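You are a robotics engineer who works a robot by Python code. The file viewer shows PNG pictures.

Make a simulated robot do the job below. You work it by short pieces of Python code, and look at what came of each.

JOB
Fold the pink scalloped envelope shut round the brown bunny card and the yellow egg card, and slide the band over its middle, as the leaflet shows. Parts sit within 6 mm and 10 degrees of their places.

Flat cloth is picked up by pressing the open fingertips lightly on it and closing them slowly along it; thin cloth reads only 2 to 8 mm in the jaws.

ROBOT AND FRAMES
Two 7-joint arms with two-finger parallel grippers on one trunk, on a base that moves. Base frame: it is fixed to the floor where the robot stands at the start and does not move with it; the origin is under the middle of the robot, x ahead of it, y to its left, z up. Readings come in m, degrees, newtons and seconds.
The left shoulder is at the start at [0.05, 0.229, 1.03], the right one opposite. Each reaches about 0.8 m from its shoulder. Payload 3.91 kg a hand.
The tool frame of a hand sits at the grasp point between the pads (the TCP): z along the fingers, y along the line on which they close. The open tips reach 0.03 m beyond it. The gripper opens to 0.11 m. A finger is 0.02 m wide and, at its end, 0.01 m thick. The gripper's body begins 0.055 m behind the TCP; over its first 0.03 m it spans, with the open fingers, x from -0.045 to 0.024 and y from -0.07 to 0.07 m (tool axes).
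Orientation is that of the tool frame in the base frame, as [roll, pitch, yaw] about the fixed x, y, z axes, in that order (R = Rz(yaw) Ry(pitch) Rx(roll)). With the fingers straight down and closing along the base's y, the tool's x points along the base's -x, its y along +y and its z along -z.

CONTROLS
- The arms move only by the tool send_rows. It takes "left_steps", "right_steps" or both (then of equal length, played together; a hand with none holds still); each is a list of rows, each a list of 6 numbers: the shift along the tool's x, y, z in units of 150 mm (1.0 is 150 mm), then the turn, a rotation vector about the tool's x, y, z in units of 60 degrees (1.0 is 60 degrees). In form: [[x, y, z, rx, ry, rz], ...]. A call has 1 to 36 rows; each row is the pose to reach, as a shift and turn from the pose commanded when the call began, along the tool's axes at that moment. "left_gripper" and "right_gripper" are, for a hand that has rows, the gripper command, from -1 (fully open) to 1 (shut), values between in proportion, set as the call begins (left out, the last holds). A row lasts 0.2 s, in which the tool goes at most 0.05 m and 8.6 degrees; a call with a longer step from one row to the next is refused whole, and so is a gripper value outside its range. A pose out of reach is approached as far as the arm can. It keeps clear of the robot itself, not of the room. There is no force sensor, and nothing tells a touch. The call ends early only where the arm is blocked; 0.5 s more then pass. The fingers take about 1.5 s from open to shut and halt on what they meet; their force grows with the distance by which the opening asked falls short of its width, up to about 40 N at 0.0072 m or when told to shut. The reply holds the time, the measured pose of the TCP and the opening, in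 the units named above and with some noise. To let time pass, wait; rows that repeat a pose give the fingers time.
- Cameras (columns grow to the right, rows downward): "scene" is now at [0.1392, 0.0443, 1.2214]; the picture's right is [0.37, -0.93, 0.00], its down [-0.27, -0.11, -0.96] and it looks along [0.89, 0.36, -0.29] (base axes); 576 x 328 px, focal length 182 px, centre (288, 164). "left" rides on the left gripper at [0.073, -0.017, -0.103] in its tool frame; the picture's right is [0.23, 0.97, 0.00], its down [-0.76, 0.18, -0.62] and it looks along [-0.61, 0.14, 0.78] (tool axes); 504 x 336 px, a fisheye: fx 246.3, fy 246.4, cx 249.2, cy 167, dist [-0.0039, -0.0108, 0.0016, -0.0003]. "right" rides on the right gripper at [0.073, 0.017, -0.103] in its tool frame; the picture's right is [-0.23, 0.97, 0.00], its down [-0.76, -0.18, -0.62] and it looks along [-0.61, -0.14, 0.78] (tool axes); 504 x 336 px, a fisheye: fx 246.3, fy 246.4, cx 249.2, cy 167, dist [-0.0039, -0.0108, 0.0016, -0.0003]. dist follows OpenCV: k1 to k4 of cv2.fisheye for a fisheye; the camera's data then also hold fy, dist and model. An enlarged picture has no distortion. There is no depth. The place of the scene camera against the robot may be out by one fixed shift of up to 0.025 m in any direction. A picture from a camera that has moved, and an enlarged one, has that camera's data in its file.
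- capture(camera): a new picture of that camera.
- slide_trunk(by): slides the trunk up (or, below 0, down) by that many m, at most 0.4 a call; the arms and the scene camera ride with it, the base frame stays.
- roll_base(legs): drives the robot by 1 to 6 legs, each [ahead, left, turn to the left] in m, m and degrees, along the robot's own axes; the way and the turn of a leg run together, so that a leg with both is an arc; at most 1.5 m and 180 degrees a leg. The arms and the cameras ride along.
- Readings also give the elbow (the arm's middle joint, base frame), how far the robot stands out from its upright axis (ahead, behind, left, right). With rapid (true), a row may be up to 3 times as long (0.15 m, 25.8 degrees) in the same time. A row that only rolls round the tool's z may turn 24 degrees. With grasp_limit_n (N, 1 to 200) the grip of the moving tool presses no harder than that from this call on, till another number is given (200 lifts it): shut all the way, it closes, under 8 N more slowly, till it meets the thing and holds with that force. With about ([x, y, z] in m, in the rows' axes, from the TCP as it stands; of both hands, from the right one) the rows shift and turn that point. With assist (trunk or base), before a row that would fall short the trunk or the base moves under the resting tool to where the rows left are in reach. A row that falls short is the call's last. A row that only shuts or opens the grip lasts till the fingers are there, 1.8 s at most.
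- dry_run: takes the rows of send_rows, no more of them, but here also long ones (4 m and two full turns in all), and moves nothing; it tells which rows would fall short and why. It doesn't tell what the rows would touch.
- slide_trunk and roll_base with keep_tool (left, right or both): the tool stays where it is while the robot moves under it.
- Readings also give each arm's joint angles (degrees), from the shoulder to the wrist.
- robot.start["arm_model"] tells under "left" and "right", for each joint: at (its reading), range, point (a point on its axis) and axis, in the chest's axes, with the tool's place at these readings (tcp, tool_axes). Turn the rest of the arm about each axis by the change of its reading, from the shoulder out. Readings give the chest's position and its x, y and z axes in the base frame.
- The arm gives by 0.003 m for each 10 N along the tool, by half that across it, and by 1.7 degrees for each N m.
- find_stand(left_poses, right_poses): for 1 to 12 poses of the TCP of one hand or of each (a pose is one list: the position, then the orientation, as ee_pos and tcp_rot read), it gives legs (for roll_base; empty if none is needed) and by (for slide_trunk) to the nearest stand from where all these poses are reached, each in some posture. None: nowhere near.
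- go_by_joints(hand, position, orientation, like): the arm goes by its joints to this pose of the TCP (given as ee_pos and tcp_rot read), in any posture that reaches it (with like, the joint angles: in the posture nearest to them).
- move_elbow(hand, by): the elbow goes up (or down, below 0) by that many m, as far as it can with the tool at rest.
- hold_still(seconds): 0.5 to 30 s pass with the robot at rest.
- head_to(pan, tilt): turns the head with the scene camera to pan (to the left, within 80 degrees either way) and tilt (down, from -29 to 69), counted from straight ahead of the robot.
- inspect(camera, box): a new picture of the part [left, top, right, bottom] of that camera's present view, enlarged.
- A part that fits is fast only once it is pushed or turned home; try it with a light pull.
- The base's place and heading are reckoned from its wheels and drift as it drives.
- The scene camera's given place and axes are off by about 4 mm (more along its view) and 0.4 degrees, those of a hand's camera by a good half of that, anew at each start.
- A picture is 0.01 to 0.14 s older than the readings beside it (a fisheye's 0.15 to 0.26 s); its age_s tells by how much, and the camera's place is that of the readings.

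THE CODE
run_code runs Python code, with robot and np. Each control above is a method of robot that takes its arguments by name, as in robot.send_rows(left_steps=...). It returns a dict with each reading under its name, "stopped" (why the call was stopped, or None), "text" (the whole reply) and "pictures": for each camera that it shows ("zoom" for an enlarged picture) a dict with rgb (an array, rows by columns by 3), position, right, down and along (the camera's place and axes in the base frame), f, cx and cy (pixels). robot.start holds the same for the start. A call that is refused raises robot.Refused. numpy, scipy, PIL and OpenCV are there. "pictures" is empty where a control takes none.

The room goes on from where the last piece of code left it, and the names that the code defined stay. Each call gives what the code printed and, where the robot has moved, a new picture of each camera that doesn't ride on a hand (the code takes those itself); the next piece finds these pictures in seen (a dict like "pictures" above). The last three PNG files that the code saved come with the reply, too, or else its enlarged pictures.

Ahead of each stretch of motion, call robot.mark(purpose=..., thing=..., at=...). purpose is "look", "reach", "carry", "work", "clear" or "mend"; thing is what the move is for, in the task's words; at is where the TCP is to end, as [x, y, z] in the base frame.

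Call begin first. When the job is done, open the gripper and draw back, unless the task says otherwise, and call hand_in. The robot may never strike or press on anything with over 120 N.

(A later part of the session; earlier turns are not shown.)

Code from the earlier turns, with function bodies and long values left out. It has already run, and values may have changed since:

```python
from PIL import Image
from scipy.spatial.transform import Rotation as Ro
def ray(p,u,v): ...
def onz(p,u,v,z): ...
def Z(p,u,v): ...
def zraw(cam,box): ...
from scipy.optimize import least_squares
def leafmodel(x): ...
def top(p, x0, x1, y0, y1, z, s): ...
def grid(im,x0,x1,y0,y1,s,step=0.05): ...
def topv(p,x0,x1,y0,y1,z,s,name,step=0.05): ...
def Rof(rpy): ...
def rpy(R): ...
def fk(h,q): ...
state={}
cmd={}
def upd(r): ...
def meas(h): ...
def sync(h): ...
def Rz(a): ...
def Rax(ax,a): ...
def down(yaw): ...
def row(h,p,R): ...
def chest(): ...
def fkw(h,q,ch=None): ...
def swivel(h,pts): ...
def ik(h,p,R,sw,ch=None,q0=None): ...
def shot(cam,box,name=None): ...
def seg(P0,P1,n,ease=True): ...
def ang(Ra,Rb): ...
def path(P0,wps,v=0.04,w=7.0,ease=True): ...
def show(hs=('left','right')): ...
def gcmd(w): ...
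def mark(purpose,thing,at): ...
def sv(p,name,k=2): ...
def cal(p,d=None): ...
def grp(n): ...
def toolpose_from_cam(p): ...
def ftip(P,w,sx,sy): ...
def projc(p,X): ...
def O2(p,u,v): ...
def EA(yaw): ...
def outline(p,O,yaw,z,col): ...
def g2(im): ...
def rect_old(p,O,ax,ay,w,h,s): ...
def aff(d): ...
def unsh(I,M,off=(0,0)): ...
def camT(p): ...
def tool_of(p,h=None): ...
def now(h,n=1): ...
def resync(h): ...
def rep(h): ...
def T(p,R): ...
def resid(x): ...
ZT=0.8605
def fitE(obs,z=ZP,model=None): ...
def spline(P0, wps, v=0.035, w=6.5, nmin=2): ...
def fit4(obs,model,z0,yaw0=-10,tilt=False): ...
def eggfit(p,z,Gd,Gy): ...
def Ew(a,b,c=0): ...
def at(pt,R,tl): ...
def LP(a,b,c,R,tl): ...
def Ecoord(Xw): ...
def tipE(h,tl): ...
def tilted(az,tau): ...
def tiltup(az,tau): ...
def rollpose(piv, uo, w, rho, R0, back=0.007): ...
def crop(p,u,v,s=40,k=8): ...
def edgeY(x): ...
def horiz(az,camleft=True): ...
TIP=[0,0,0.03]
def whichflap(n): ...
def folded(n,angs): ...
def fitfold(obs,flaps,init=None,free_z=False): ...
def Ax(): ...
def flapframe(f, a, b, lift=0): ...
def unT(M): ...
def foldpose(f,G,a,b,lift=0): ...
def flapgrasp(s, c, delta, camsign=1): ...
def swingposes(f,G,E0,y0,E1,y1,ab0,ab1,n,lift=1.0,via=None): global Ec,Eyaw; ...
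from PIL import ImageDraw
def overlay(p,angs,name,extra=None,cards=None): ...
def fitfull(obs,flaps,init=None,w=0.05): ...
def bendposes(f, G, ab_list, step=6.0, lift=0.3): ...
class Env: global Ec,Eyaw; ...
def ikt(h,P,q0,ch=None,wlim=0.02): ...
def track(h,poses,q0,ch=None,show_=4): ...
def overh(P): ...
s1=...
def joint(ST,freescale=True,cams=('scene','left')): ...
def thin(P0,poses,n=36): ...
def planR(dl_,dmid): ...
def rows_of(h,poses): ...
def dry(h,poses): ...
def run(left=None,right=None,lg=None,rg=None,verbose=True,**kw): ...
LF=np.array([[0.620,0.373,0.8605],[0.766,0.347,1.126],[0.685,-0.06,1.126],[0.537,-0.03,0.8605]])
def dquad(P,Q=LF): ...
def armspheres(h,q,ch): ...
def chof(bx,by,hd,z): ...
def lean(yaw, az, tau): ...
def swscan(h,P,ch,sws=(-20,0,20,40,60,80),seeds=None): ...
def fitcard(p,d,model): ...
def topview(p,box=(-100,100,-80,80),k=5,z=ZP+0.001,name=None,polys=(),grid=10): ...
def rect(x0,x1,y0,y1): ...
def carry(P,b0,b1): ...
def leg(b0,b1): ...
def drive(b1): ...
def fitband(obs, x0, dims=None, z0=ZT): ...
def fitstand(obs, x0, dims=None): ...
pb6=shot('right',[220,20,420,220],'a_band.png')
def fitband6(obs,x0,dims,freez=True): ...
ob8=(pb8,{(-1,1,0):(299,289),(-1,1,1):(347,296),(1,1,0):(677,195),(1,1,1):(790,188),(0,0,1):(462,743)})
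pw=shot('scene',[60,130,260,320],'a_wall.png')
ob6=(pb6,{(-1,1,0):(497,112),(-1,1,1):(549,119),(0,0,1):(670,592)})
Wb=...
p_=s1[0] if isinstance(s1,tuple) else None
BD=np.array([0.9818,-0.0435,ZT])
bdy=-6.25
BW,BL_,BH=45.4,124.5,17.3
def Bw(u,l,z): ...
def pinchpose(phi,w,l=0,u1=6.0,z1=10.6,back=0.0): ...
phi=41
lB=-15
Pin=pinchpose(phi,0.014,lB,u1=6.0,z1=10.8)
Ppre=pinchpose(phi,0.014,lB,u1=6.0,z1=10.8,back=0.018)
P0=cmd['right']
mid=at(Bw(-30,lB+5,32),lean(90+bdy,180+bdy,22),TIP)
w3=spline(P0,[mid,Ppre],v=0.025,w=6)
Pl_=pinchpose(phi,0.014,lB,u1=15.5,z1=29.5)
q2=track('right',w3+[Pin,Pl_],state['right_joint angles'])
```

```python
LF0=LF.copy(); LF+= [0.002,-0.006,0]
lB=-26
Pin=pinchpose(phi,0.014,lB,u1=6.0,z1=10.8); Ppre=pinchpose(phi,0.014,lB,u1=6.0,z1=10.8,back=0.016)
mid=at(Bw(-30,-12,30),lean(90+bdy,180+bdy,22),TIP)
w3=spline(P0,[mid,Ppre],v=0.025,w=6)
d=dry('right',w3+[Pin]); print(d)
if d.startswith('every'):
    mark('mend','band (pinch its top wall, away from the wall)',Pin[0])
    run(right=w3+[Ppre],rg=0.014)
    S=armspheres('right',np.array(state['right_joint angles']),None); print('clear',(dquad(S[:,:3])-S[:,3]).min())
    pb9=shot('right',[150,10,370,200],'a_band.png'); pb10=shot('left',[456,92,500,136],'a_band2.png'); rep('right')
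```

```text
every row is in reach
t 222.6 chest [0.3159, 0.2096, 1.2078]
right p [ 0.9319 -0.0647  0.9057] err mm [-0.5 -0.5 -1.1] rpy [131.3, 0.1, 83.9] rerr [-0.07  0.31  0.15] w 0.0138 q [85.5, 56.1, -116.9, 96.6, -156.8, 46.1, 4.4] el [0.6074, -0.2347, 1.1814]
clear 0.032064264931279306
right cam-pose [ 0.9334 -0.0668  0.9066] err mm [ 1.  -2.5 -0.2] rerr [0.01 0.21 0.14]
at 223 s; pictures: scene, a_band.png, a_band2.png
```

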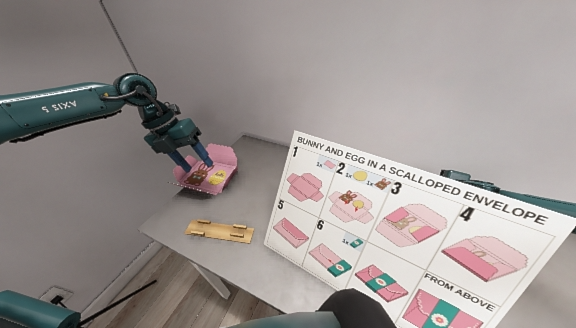

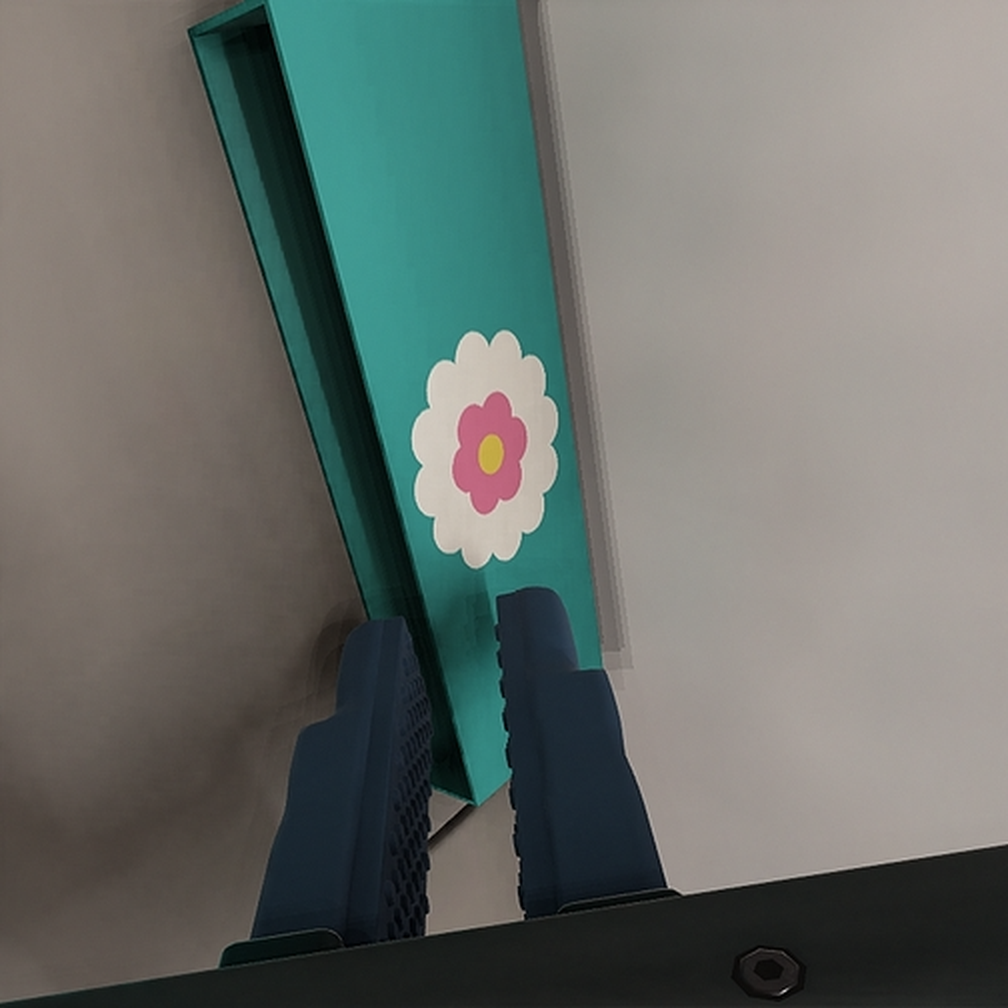

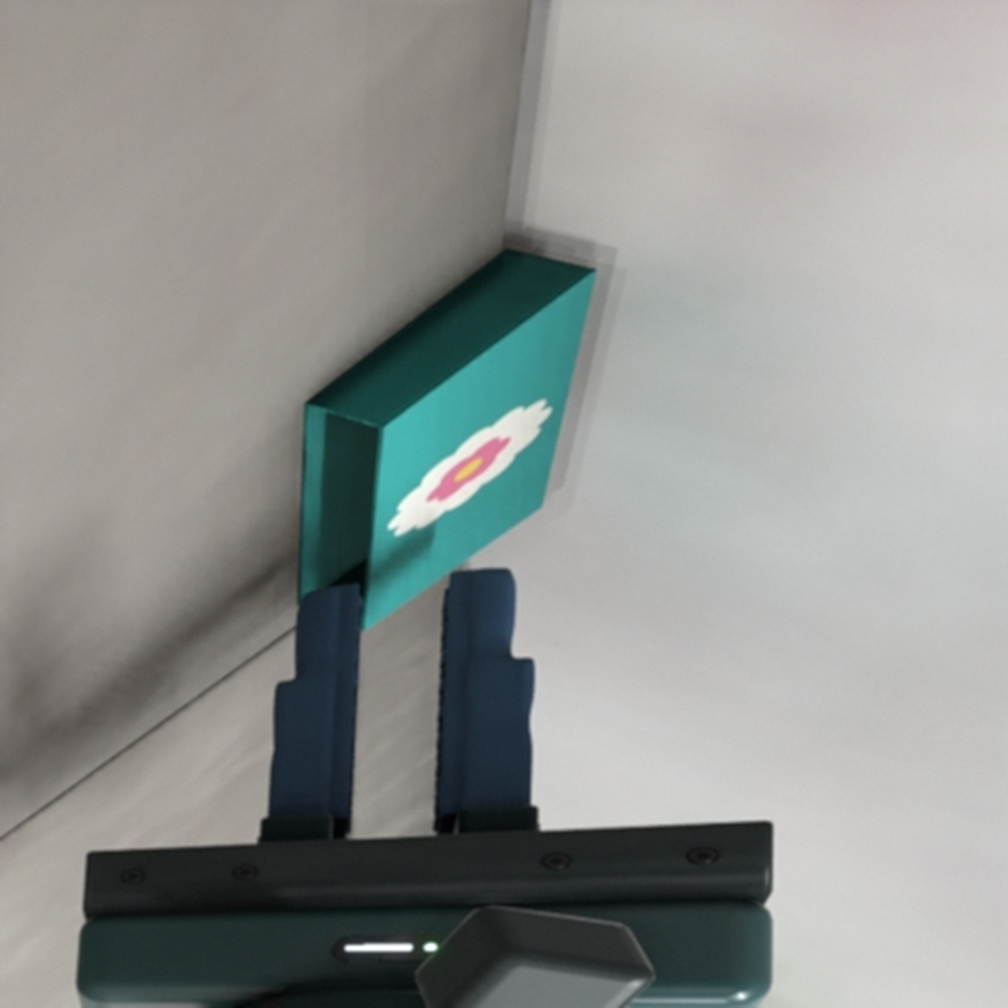

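```python
def fitband_l(p,pts,lines,x0,dims,extra=()):
    def Wp(t,keys): return np.array([[k[0]*dims[0]/2,k[1]*dims[1]/2,k[2]*dims[2]] for k in keys])/1000@(Rz(t[2])@Ro.from_rotvec(np.radians([t[4],t[5],0])).as_matrix()).T+[t[0],t[1],ZT+t[3]/1000]
    def f(t):
        o=list((projc(p,Wp(t,list(pts)))*2-0.5-np.array(list(pts.values()),float)).ravel())
        for k0,k1,uv in lines:
            a,b=projc(p,Wp(t,[k0,k1]))*2-0.5; d=(b-a)/np.linalg.norm(b-a); o.append(d[0]*(uv[1]-a[1])-d[1]*(uv[0]-a[0]))
        return np.array(o+[t[4]*2,t[5]*2])
    s=least_squares(f,list(x0)+[0]*(6-len(x0)),x_scale=[1e-3,1e-3,1,1,1,1]); print(np.round(s.x,4),'rms %.2f'%np.sqrt(np.mean(s.fun**2))); return s.x,(lambda keys:Wp(s.x,keys))
t9,Wb=fitband_l(pb9,{(-1,1,0):(188,32),(-1,-1,1):(475,806),(0,0,1):(490,454)},[((-1,1,1),(-1,-1,1),(268,0)),((1,1,1),(1,-1,1),(516,0)),((1,1,1),(1,-1,1),(602,670)),((-1,1,0),(-1,-1,0),(367,615))],[0.98,-0.04,-6],[45.4,124.5,17.3])
Pt=tool_of(pb9); print('tool frame mm (x,y,z):',np.round((Wb([(-1,-0.42,1),(-1,-0.42,0),(-1,1,1),(-1,-1,1)])-Pt[0])@Pt[1]*1000,1))
print('planned',np.round((np.array([Bw(0,lB,17.3),Bw(0,lB,0)])-Ppre[0])@Ppre[1]*1000,1))
w=0.0069
for p_,nm in [(pb9,'a_band.png'),(pb10,'a_band2.png')]:
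    im=Image.fromarray(p_['rgb']).resize((1008,1008),Image.LANCZOS); d=ImageDraw.Draw(im)
    for uv in projc(p_,np.array([Pt[0]+Pt[1]@np.array([x,y,0.03]) for x in(-0.01,0.01) for y in (-w-0.01,-w,w,w+0.01)]))*2-0.5: d.ellipse([uv[0]-3,uv[1]-3,uv[0]+3,uv[1]+3],outline=(255,255,0))
    for uv in projc(p_,Wb([(a,b,c) for a in(-1,1) for b in(-1,-0.26,1) for c in(0,1)]))*2-0.5: d.ellipse([uv[0]-3,uv[1]-3,uv[0]+3,uv[1]+3],outline=(255,0,0))
    im.save(nm)
```

```text
[ 0.9831 -0.046  -6.3593  2.7875  0.0208 -1.2698] rms 0.95
tool frame mm (x,y,z): [[ -0.1  -4.2  35.5]
 [ -0.1 -16.9  47.2]
 [ 88.3  -3.9  35.7]
 [-36.2  -4.3  35.4]]
planned [[ -0.   -6.   37.2]
 [ -0.  -19.1  48.6]]
at 223 s; pictures: a_band.png, a_band2.png
```

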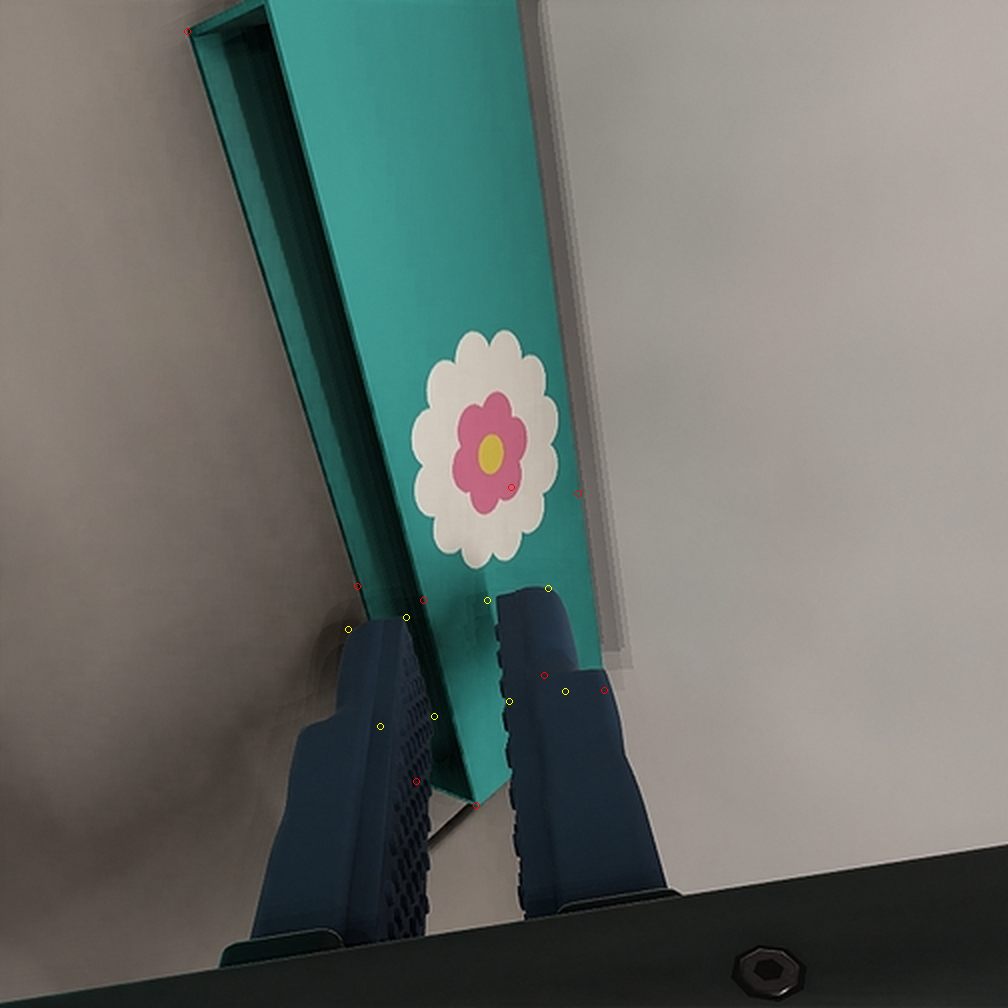

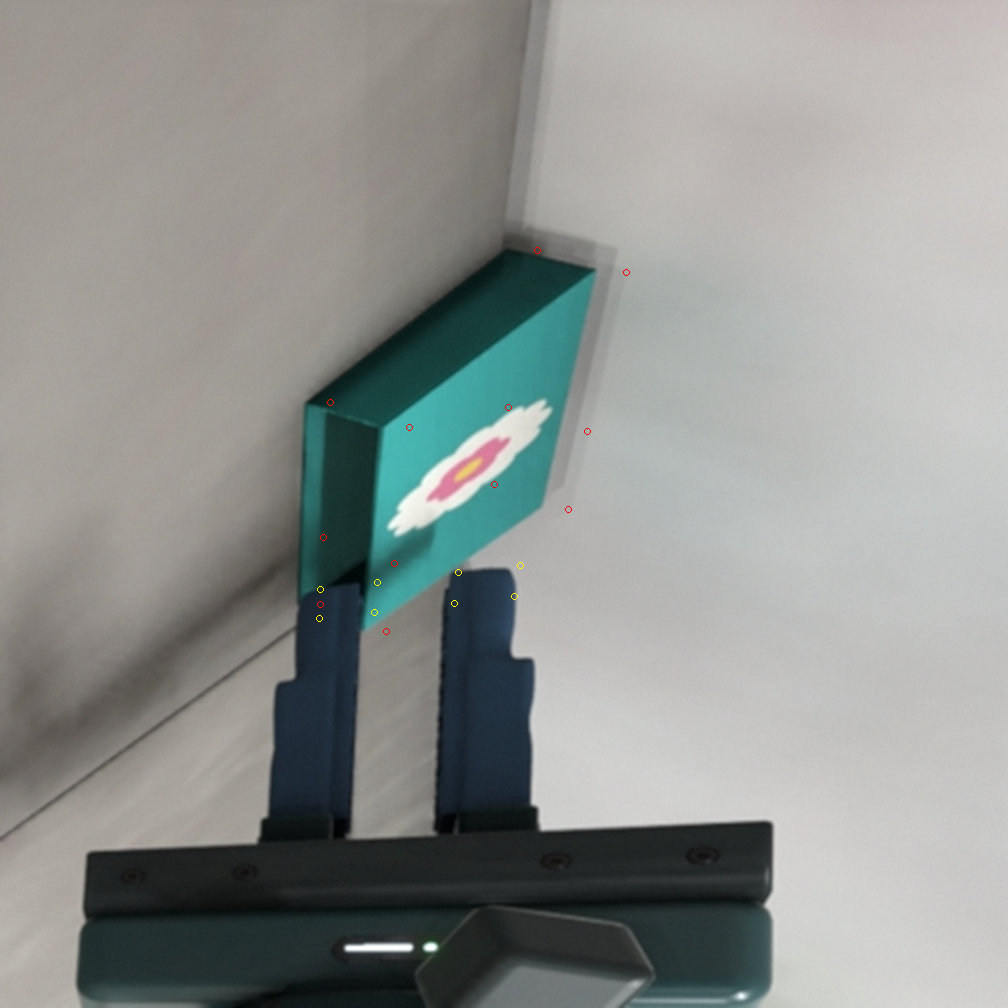

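```python
Rp=Ppre[1]; Pin=(Ppre[0]+Rp@np.array([0,-0.0007,0.014]),Rp)
Pl_=(Pin[0]+Rz(bdy)@np.array([0.0093,0,0.0188]),Rp)
run(right=path(Ppre,[Pin],v=0.005),verbose=False)
pb9=shot('right',[150,10,370,200],'a_band0.png')
run(right=path(Pin,[Pl_],v=0.004)+[Pl_])
pb9=shot('right',[150,10,370,200],'a_band.png'); pb10=shot('left',[456,92,500,136],'a_band2.png')
```

```text
t 225.6 chest [0.316, 0.2098, 1.2078]
right p [ 0.9499 -0.0676  0.9147] err mm [-1.8 -1.2 -1.1] rpy [131.4, 0.1, 83.9] rerr [-0.06  0.41  0.15] w 0.0138 q [86.5, 54.4, -116.2, 92.6, -152.8, 44.2, 0.9] el [0.6168, -0.2308, 1.1862]
at 226 s; pictures: scene, a_band0.png, a_band.png, a_band2.png
```

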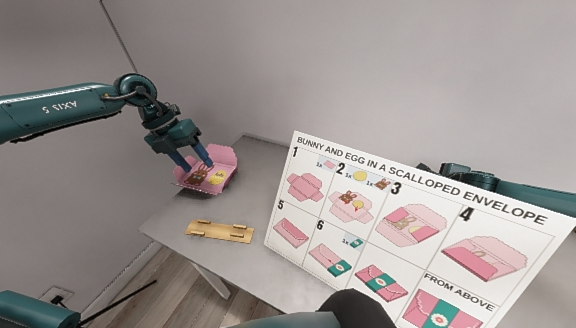

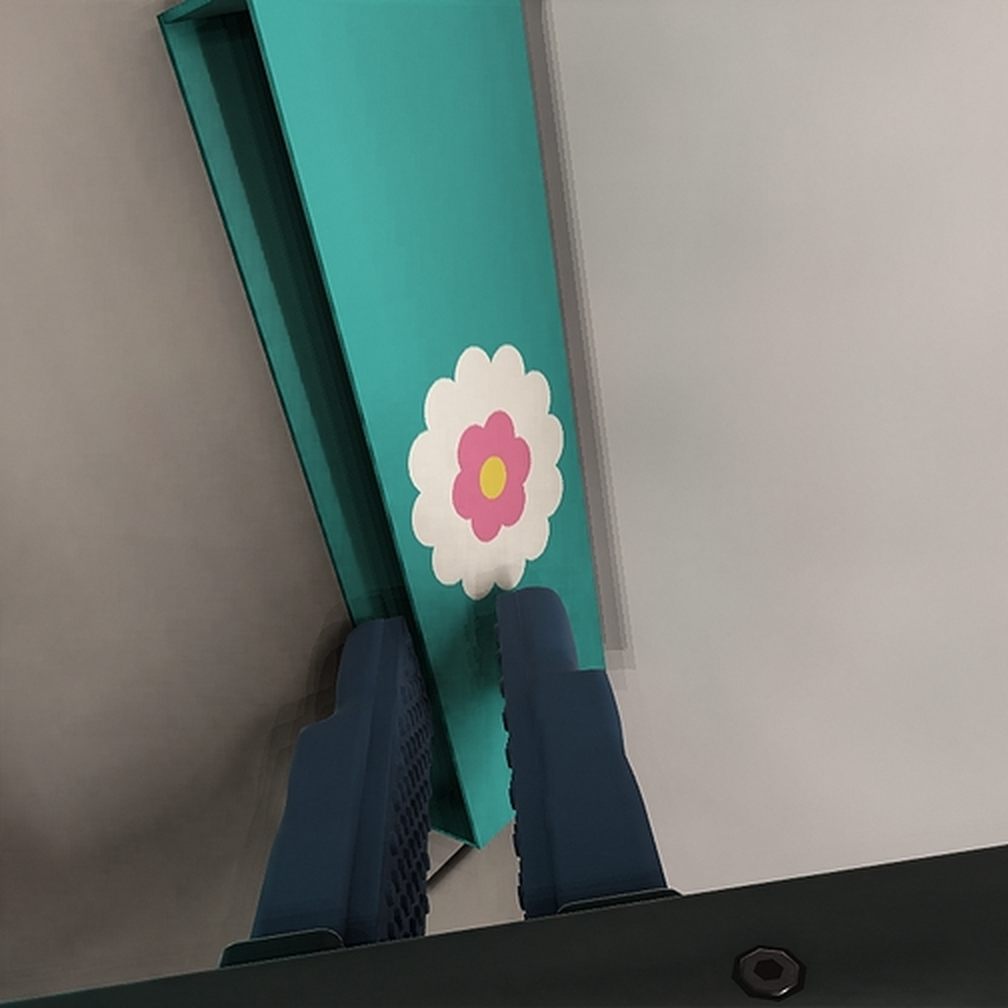

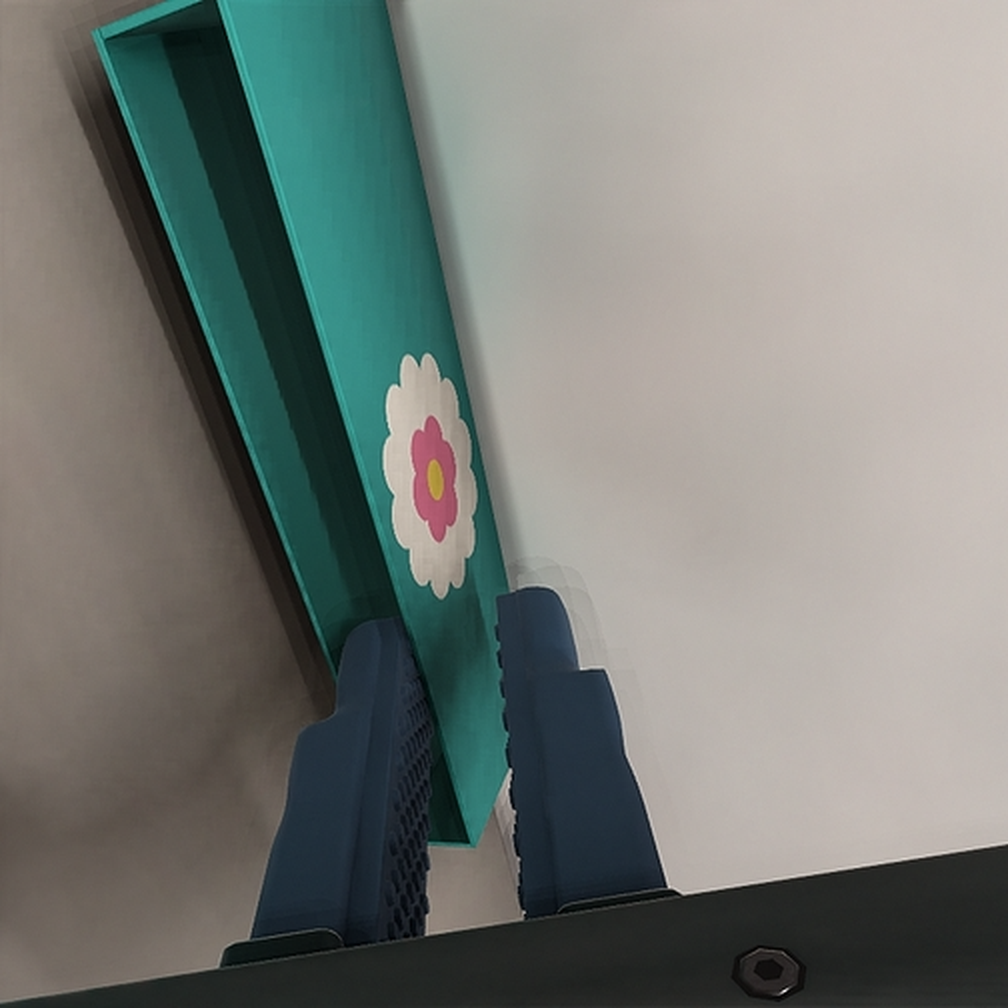

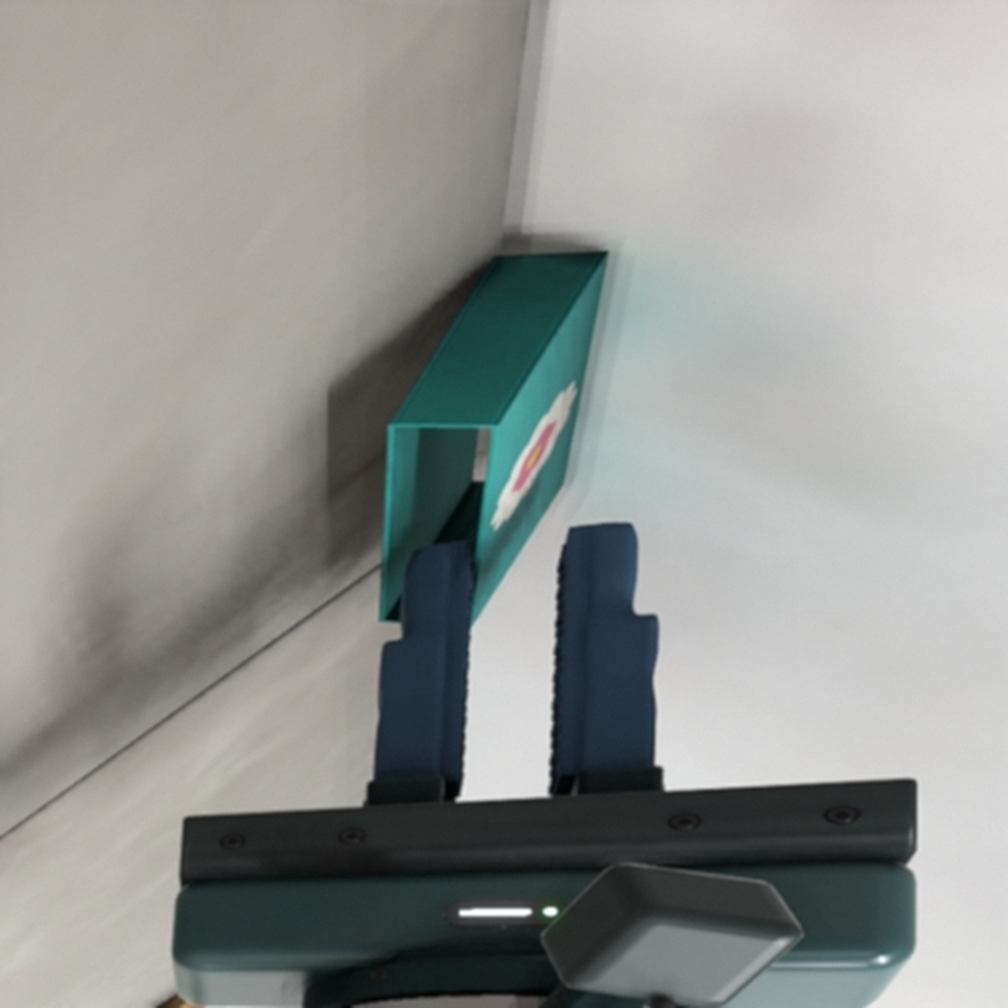

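```python
def fitband_t(p,pts,lines,x0,dims):
    def Wp(t,keys): return np.array([[k[0]*dims[0]/2,k[1]*dims[1]/2,k[2]*dims[2]] for k in keys])/1000@(Rz(t[2])@Ro.from_rotvec(np.radians([t[4],t[5],0])).as_matrix()).T+[t[0],t[1],ZT+t[3]/1000]
    def f(t):
        o=list((projc(p,Wp(t,list(pts)))*2-0.5-np.array(list(pts.values()),float)).ravel())
        for k0,k1,uv in lines:
            a,b=projc(p,Wp(t,[k0,k1]))*2-0.5; d=(b-a)/np.linalg.norm(b-a); o.append(d[0]*(uv[1]-a[1])-d[1]*(uv[0]-a[0]))
        return np.array(o)
    s=least_squares(f,x0,x_scale=[1e-3,1e-3,1,1,1,1]); print(np.round(s.x,4),'rms %.2f'%np.sqrt(np.mean(s.fun**2))); return s.x,(lambda keys:Wp(s.x,keys))
D=[45.4,124.5,17.3]
t9,Wb=fitband_t(pb9,{(-1,1,0):(93,30),(-1,-1,1):(473,847),(0,0,1):(435,480)},[((-1,1,1),(-1,-1,1),(224,0)),((1,1,1),(1,-1,1),(388,0)),((1,1,1),(1,-1,1),(508,585)),((-1,1,0),(-1,-1,0),(334,675))],[0.98,-0.04,-6,10,0,24],D)
Pt=tool_of(pb9); print('tool frame mm:',np.round((Wb([(-1,-0.42,1),(1,-0.42,1),(1,-0.42,0)])-Pt[0])@Pt[1]*1000,1)); print(Wb([(1,1,1),(1,-1,1),(1,1,0),(1,-1,0)]))
t10,Wb2=fitband_t(pb10,{(-1,1,1):(497,425),(-1,1,0):(387,426),(1,1,1):(608,252),(1,1,0):(497,257),(-1,-1,0):(379,620),(-1,-1,1):(473,623),(0,0,1):(535,457)},[],[0.98,-0.04,-6,10,0,24],D)
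print(Wb2([(1,1,1),(1,-1,1),(1,1,0),(1,-1,0)]))
```

```text
[ 0.9829 -0.0447 -5.3273 12.3234 -0.2394 21.6848] rms 1.08
tool frame mm: [[ 0.6 -5.5 21.8]
 [ 1.2  9.8 64.6]
 [ 1.1 -6.5 70.4]]
[[ 1.016   0.0148  0.8803]
 [ 1.0046 -0.1092  0.8808]
 [ 1.0097  0.0153  0.8642]
 [ 0.9982 -0.1087  0.8647]]
[ 0.9806 -0.0404 -4.6292  7.6749  0.2353 22.174 ] rms 1.30
[[ 1.0131  0.0194  0.8759]
 [ 1.003  -0.1047  0.8754]
 [ 1.0066  0.02    0.8599]
 [ 0.9965 -0.1041  0.8594]]
at 226 s; pictures: none, as the robot has not moved
```

```python
Rp2=Rz(1.0)@Rp
Pl2=(Pl_[0]+Rp@np.array([0,0.0063,0.0045]),Rp2)
run(right=path(Pl_,[Pl2],v=0.003),verbose=False)
run(right=[Pl2],rg=0.004,verbose=False)
pb9=shot('right',[150,10,370,200],'a_band0.png')
run(right=[Pl2],rg=0.0,grasp_limit_n=8)
pb9=shot('right',[150,10,370,200],'a_band.png'); pb10=shot('left',[456,92,500,136],'a_band2.png')
```

```text
t 227.9 chest [0.3158, 0.2098, 1.2078]
right p [ 0.9576 -0.0692  0.9171] err mm [-1.6 -2.  -0.6] rpy [131.2, 0.0, 84.8] rerr [0.02 0.2  0.05] w 0.0002 q [86.6, 54.1, -116.2, 91.3, -152.2, 42.5, -0.3] el [0.6169, -0.228, 1.1897]
at 228 s; pictures: scene, a_band0.png, a_band.png, a_band2.png
```

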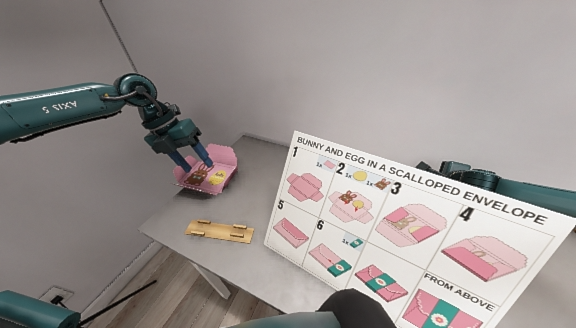

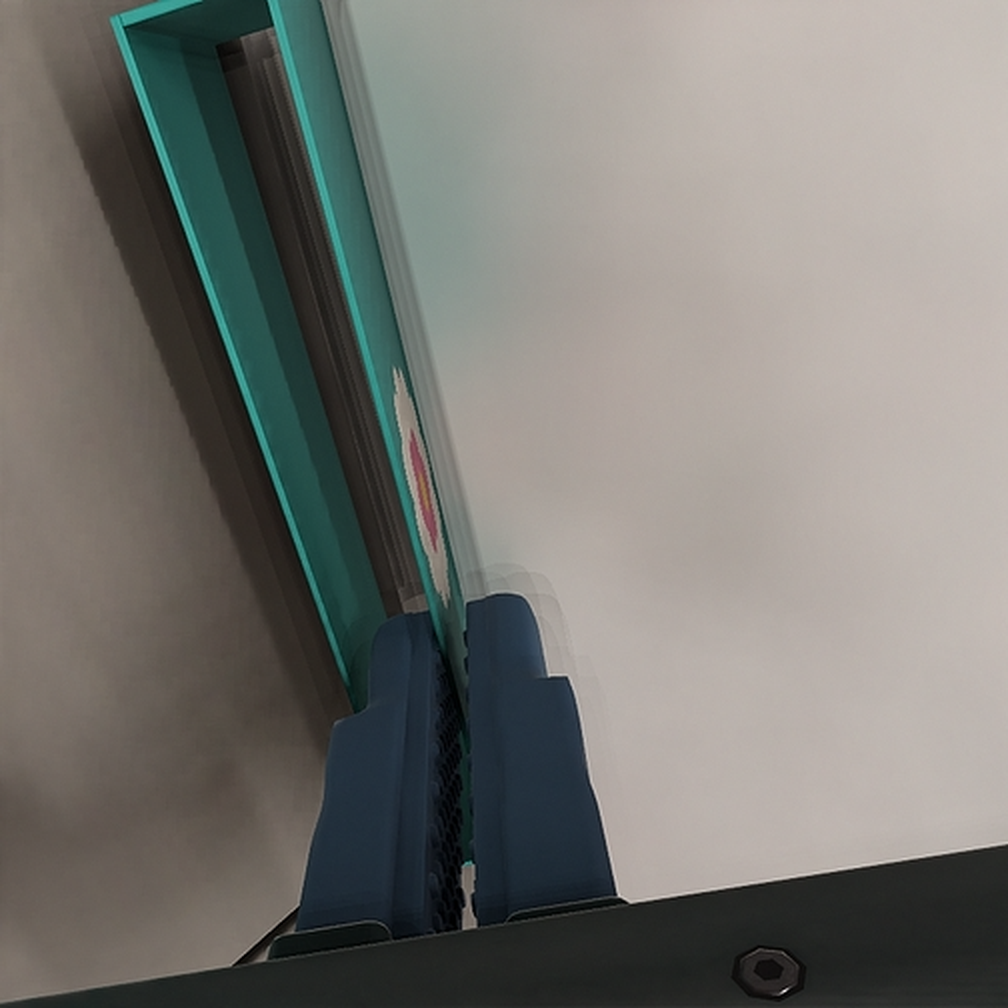

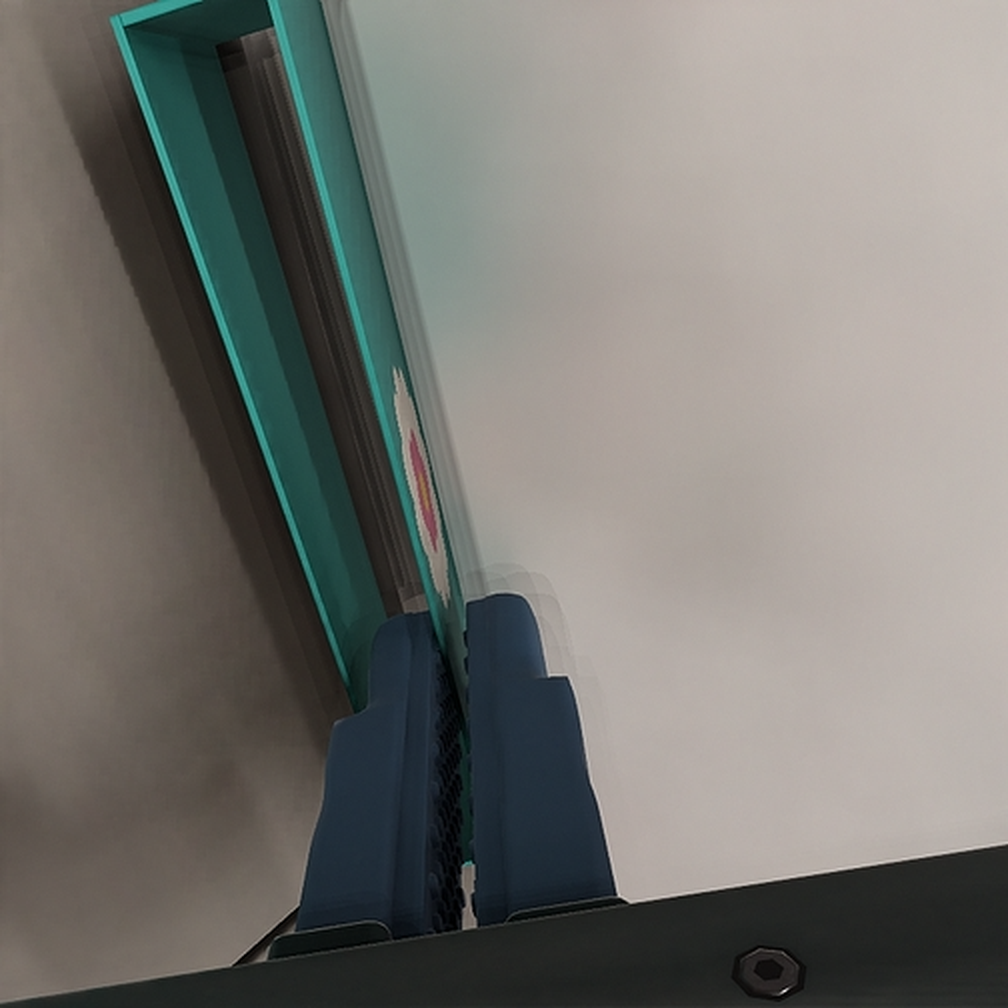

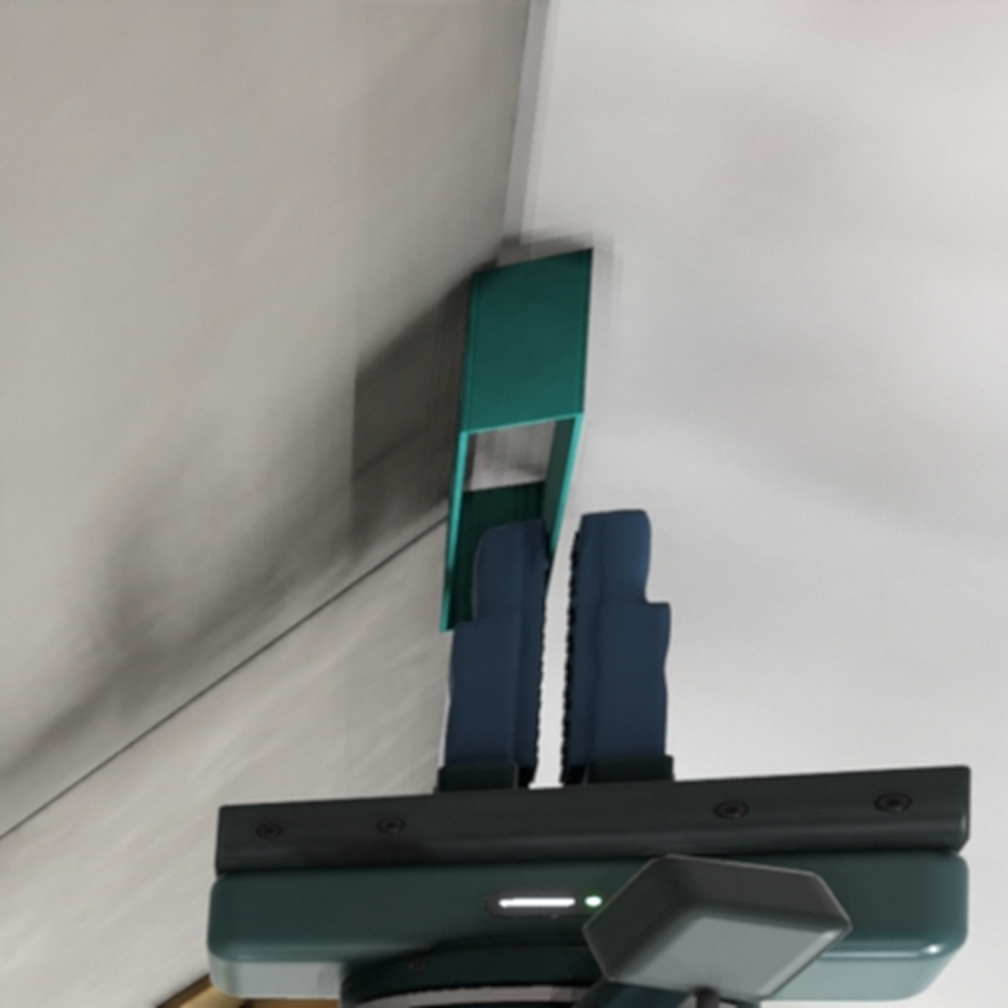

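```python
P0=cmd['right']; tip0=P0[0]+P0[1]@TIP
C1=at(tip0+[-0.035,0.005,0.06],lean(85,175,42),TIP)
way=spline(P0,[at(tip0+[-0.008,0,0.014],P0[1],TIP),C1],v=0.018)
mark('carry','band',[0.612,0.69,0.925])
d=dry('right',way); print(d)
run(right=way+[C1])
pb9=shot('right',[110,0,370,220],'a_band.png'); pb10=shot('left',[450,95,504,149],'a_band2.png')
```

```text
every row is in reach
t 229.4 chest [0.3161, 0.21, 1.2099]
right p [ 0.9257 -0.0625  0.9793] err mm [-1.  0. -1.] rpy [138.1, 0.2, 85.1] rerr [-0.19  0.12  0.1 ] w 0.0002 q [97.6, 59.4, -116.3, 101.3, -133.5, 50.7, -14.7] el [0.5954, -0.2489, 1.2247]
at 229 s; pictures: scene, a_band.png, a_band2.png
```

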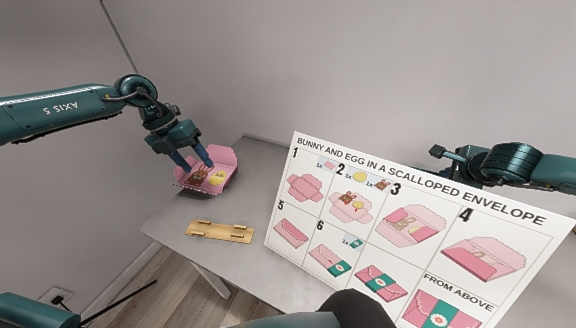

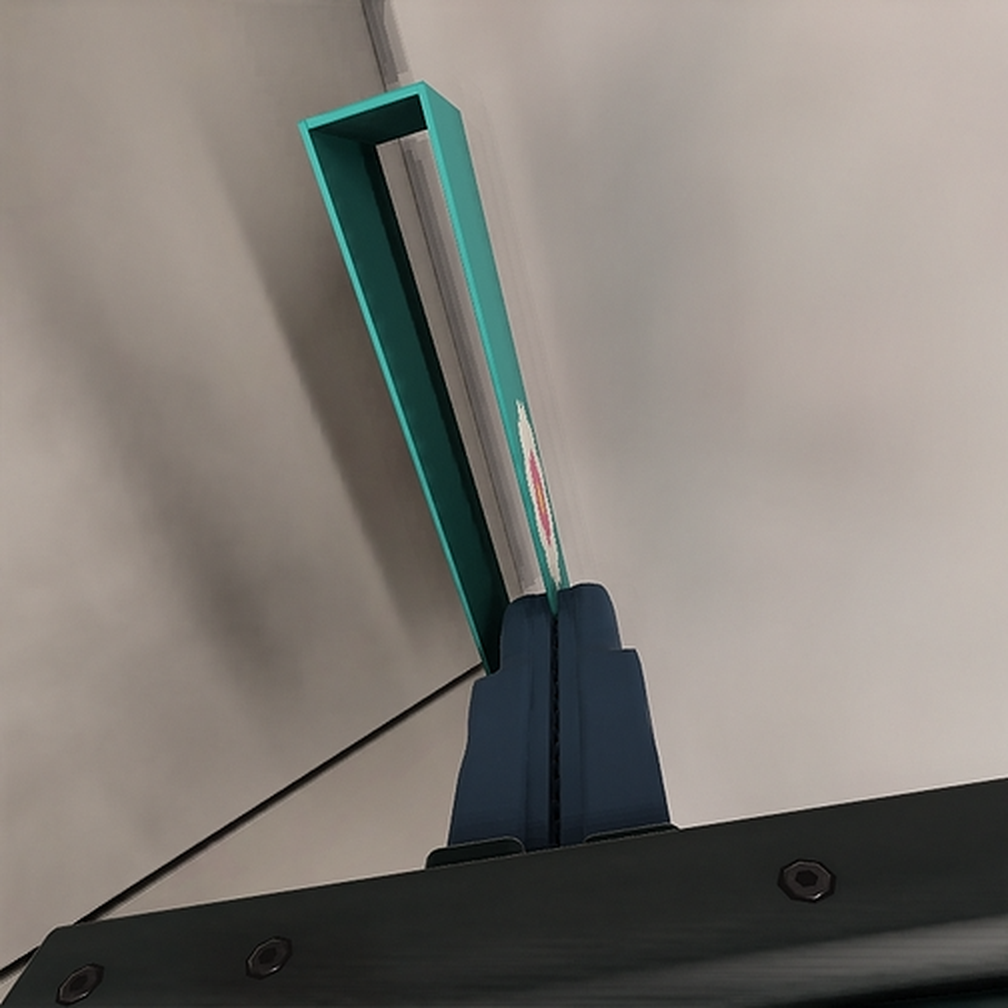

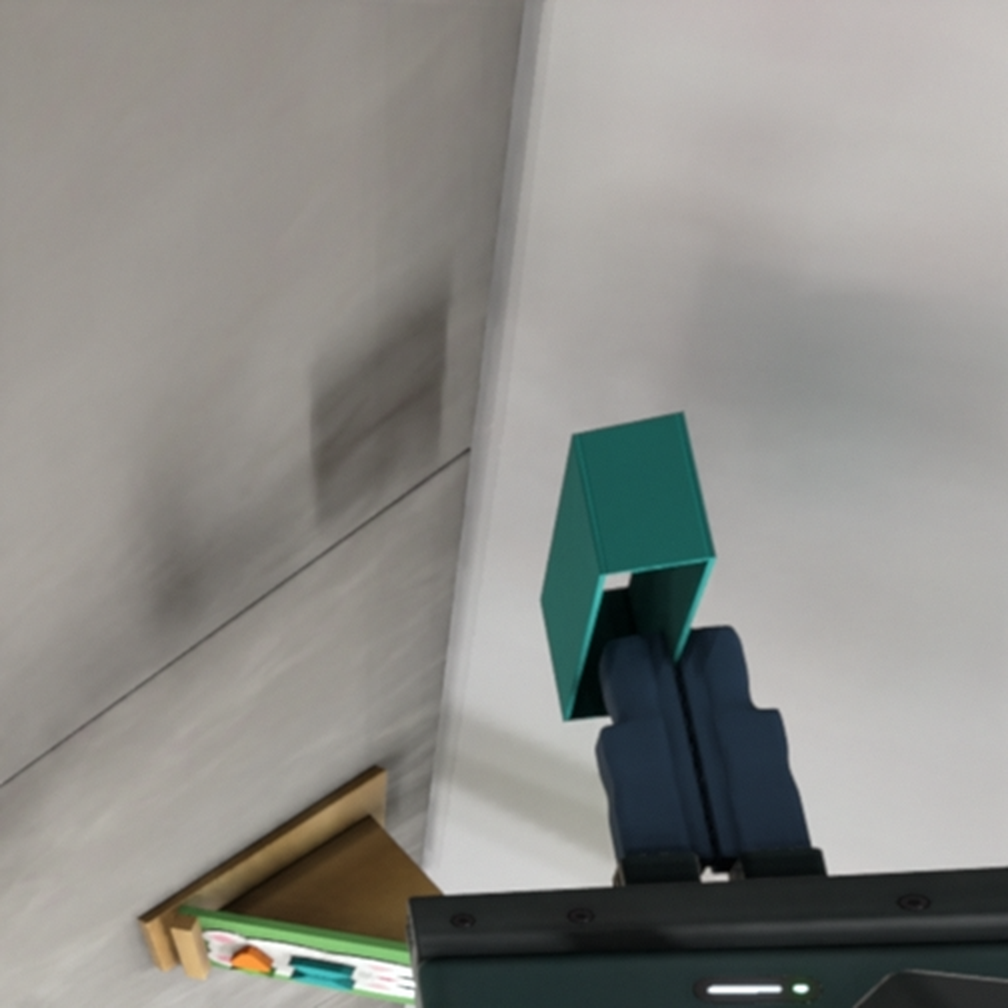

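```python
t9,Wb=fitband_t(pb9,{(-1,1,0):(299,123),(-1,1,1):(423,81),(1,1,1):(461,110),(0,0,1):(539,495),(1,0.984,0.058):(376,145)},[((-1,1,0),(-1,-1,0),(485,672)),((1,1,1),(1,-1,1),(569,587)),((-1,1,1),(-1,-1,1),(553,606))],[0.95,-0.04,-5,70,0,48],D)
Pt=tool_of(pb9); K=[(-1,1,1),(-1,-1,1),(1,1,1),(1,-1,1),(1,1,0),(0,0,0.5)]; Bt=(Wb(K)-Pt[0])@Pt[1]*1000; print(np.round(Bt,1))
t10,Wb2=fitband_t(pb10,{(-1,1,1):(715,557),(-1,1,0):(600,574),(1,1,1):(682,412),(1,1,0):(572,435),(-1,-1,0):(564,720),(1,-1,0):(541,599)},[],[0.95,-0.04,-5,70,0,48],D)
print(np.round((Wb2(K)-Pt[0])@Pt[1]*1000,1))
P0=cmd['right']
H2=at(np.array([0.635,0.06,1.205]),lean(55,185,24),TIP)
way=spline(P0,[at(np.array([0.885,-0.04,1.10]),lean(85,178,34),TIP),at(np.array([0.80,-0.015,1.195]),lean(80,180,30),TIP),at(np.array([0.715,0.02,1.212]),lean(68,180,27),TIP),H2],v=0.035)
print(len(way),dry('right',way)); q2=track('right',way,state['right_joint angles'])
for q,P in list(zip(q2,way))[::2]:
    S=armspheres('right',q,None); hp_=[P[0]+P[1]@np.array([x,y,z]) for x,y,z in [(0.09,-.017,.066),(-0.037,-.017,.066),(0.09,-.017,.02),(-0.037,-.017,.02),(0,.07,-.055),(0,-.07,-.055),(0.09,0.017,-.11)]]
    print(np.round(q),round(float((dquad(S[:,:3])-S[:,3]).min()),3),round(float(dquad(hp_).min()),3))
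```

```text
[ 0.9459 -0.0389 -4.6923 76.0958 -0.0311 47.7071] rms 0.53
[[ 88.5   0.7  19.3]
 [-36.    0.8  20. ]
 [ 88.8   1.   64.7]
 [-35.7   1.   65.4]
 [ 88.8 -16.3  64.8]
 [ 26.4  -7.8  42.4]]
[ 0.9445 -0.0368 -4.6661 73.2335 -0.048  48.1582] rms 0.23
[[ 90.5  -2.2  20.5]
 [-34.   -2.1  21.2]
 [ 90.7  -2.3  65.9]
 [-33.7  -2.2  66.6]
 [ 90.7 -19.6  65.8]
 [ 28.4 -10.9  43.5]]
16 every row is in reach
max err 0.0 at 15/16 margins [ 27.  80.  32.   6.  34.  19. 139.] end [143.  57. -92. 138. -63.  94.  33.]
[ 100.   60. -115.  103. -130.   53.  -17.] 0.037 0.166
[ 106.   62. -113.  106. -121.   60.  -23.] 0.059 0.15
[ 112.   64. -109.  110. -111.   68.  -27.] 0.09 0.103
[ 120.   64. -104.  113. -101.   78.  -27.] 0.107 0.077
[ 127.   64. -100.  117.  -91.   88.  -22.] 0.13 0.101
[133.  63. -97. 124. -83.  94.  -7.] 0.143 0.066
[138.  61. -95. 131. -74.  96.  11.] 0.157 0.042
[142.  58. -93. 136. -66.  95.  27.] 0.173 0.072
at 229 s; pictures: scene
```

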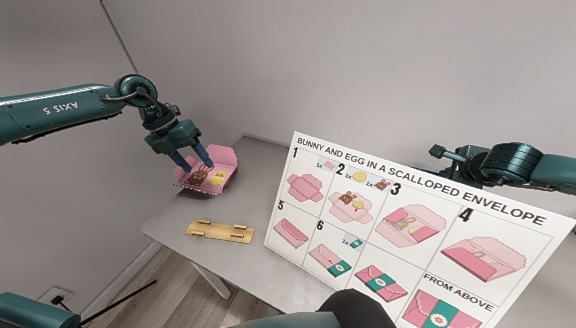

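```python
run(right=way)
drive(np.array([0.327,0.537,6.0]))
pf=robot.capture(camera='scene')['pictures']['scene']; pf['cam']='scene'; Image.fromarray(pf['rgb']).resize((1152,656),Image.LANCZOS).save('a_full.png')
pb9=shot('right',[110,0,370,220],'a_band.png')
```

```text
t 233.1 chest [0.3164, 0.2098, 1.2059]
right p [0.6224 0.059  1.2317] err mm [-0.4  0.1 -0.7] rpy [161.1, -15.0, 57.4] rerr [-0.17  0.03 -0.15] w 0.0002 q [144.9, 56.3, -93.6, 137.4, -62.2, 93.3, 32.9] el [0.5302, -0.2461, 1.3575]
stopped stopped in leg 1: the robot was blocked (the scanner: something stands in the base's way); the commanded pose is now the measured one [0.3273, 0.4745, 6.3] 240.2
left p [0.7288 0.8696 1.0145] err mm [0. 0. 0.] rpy [162.2, 1.1, 16.0] rerr [0. 0. 0.] w 0.0598 q [90.7, 73.2, -93.1, 100.0, -75.1, 78.0, 34.9] el [0.4266, 1.0116, 1.2072]
right p [0.6326 0.3245 1.232 ] err mm [0. 0. 0.] rpy [161.2, -15.0, 57.0] rerr [0. 0. 0.] w 0.0002 q [144.7, 56.4, -93.6, 137.2, -62.3, 93.3, 32.7] el [0.5362, 0.0212, 1.3612]
at 240 s; pictures: scene, a_full.png, a_band.png
```

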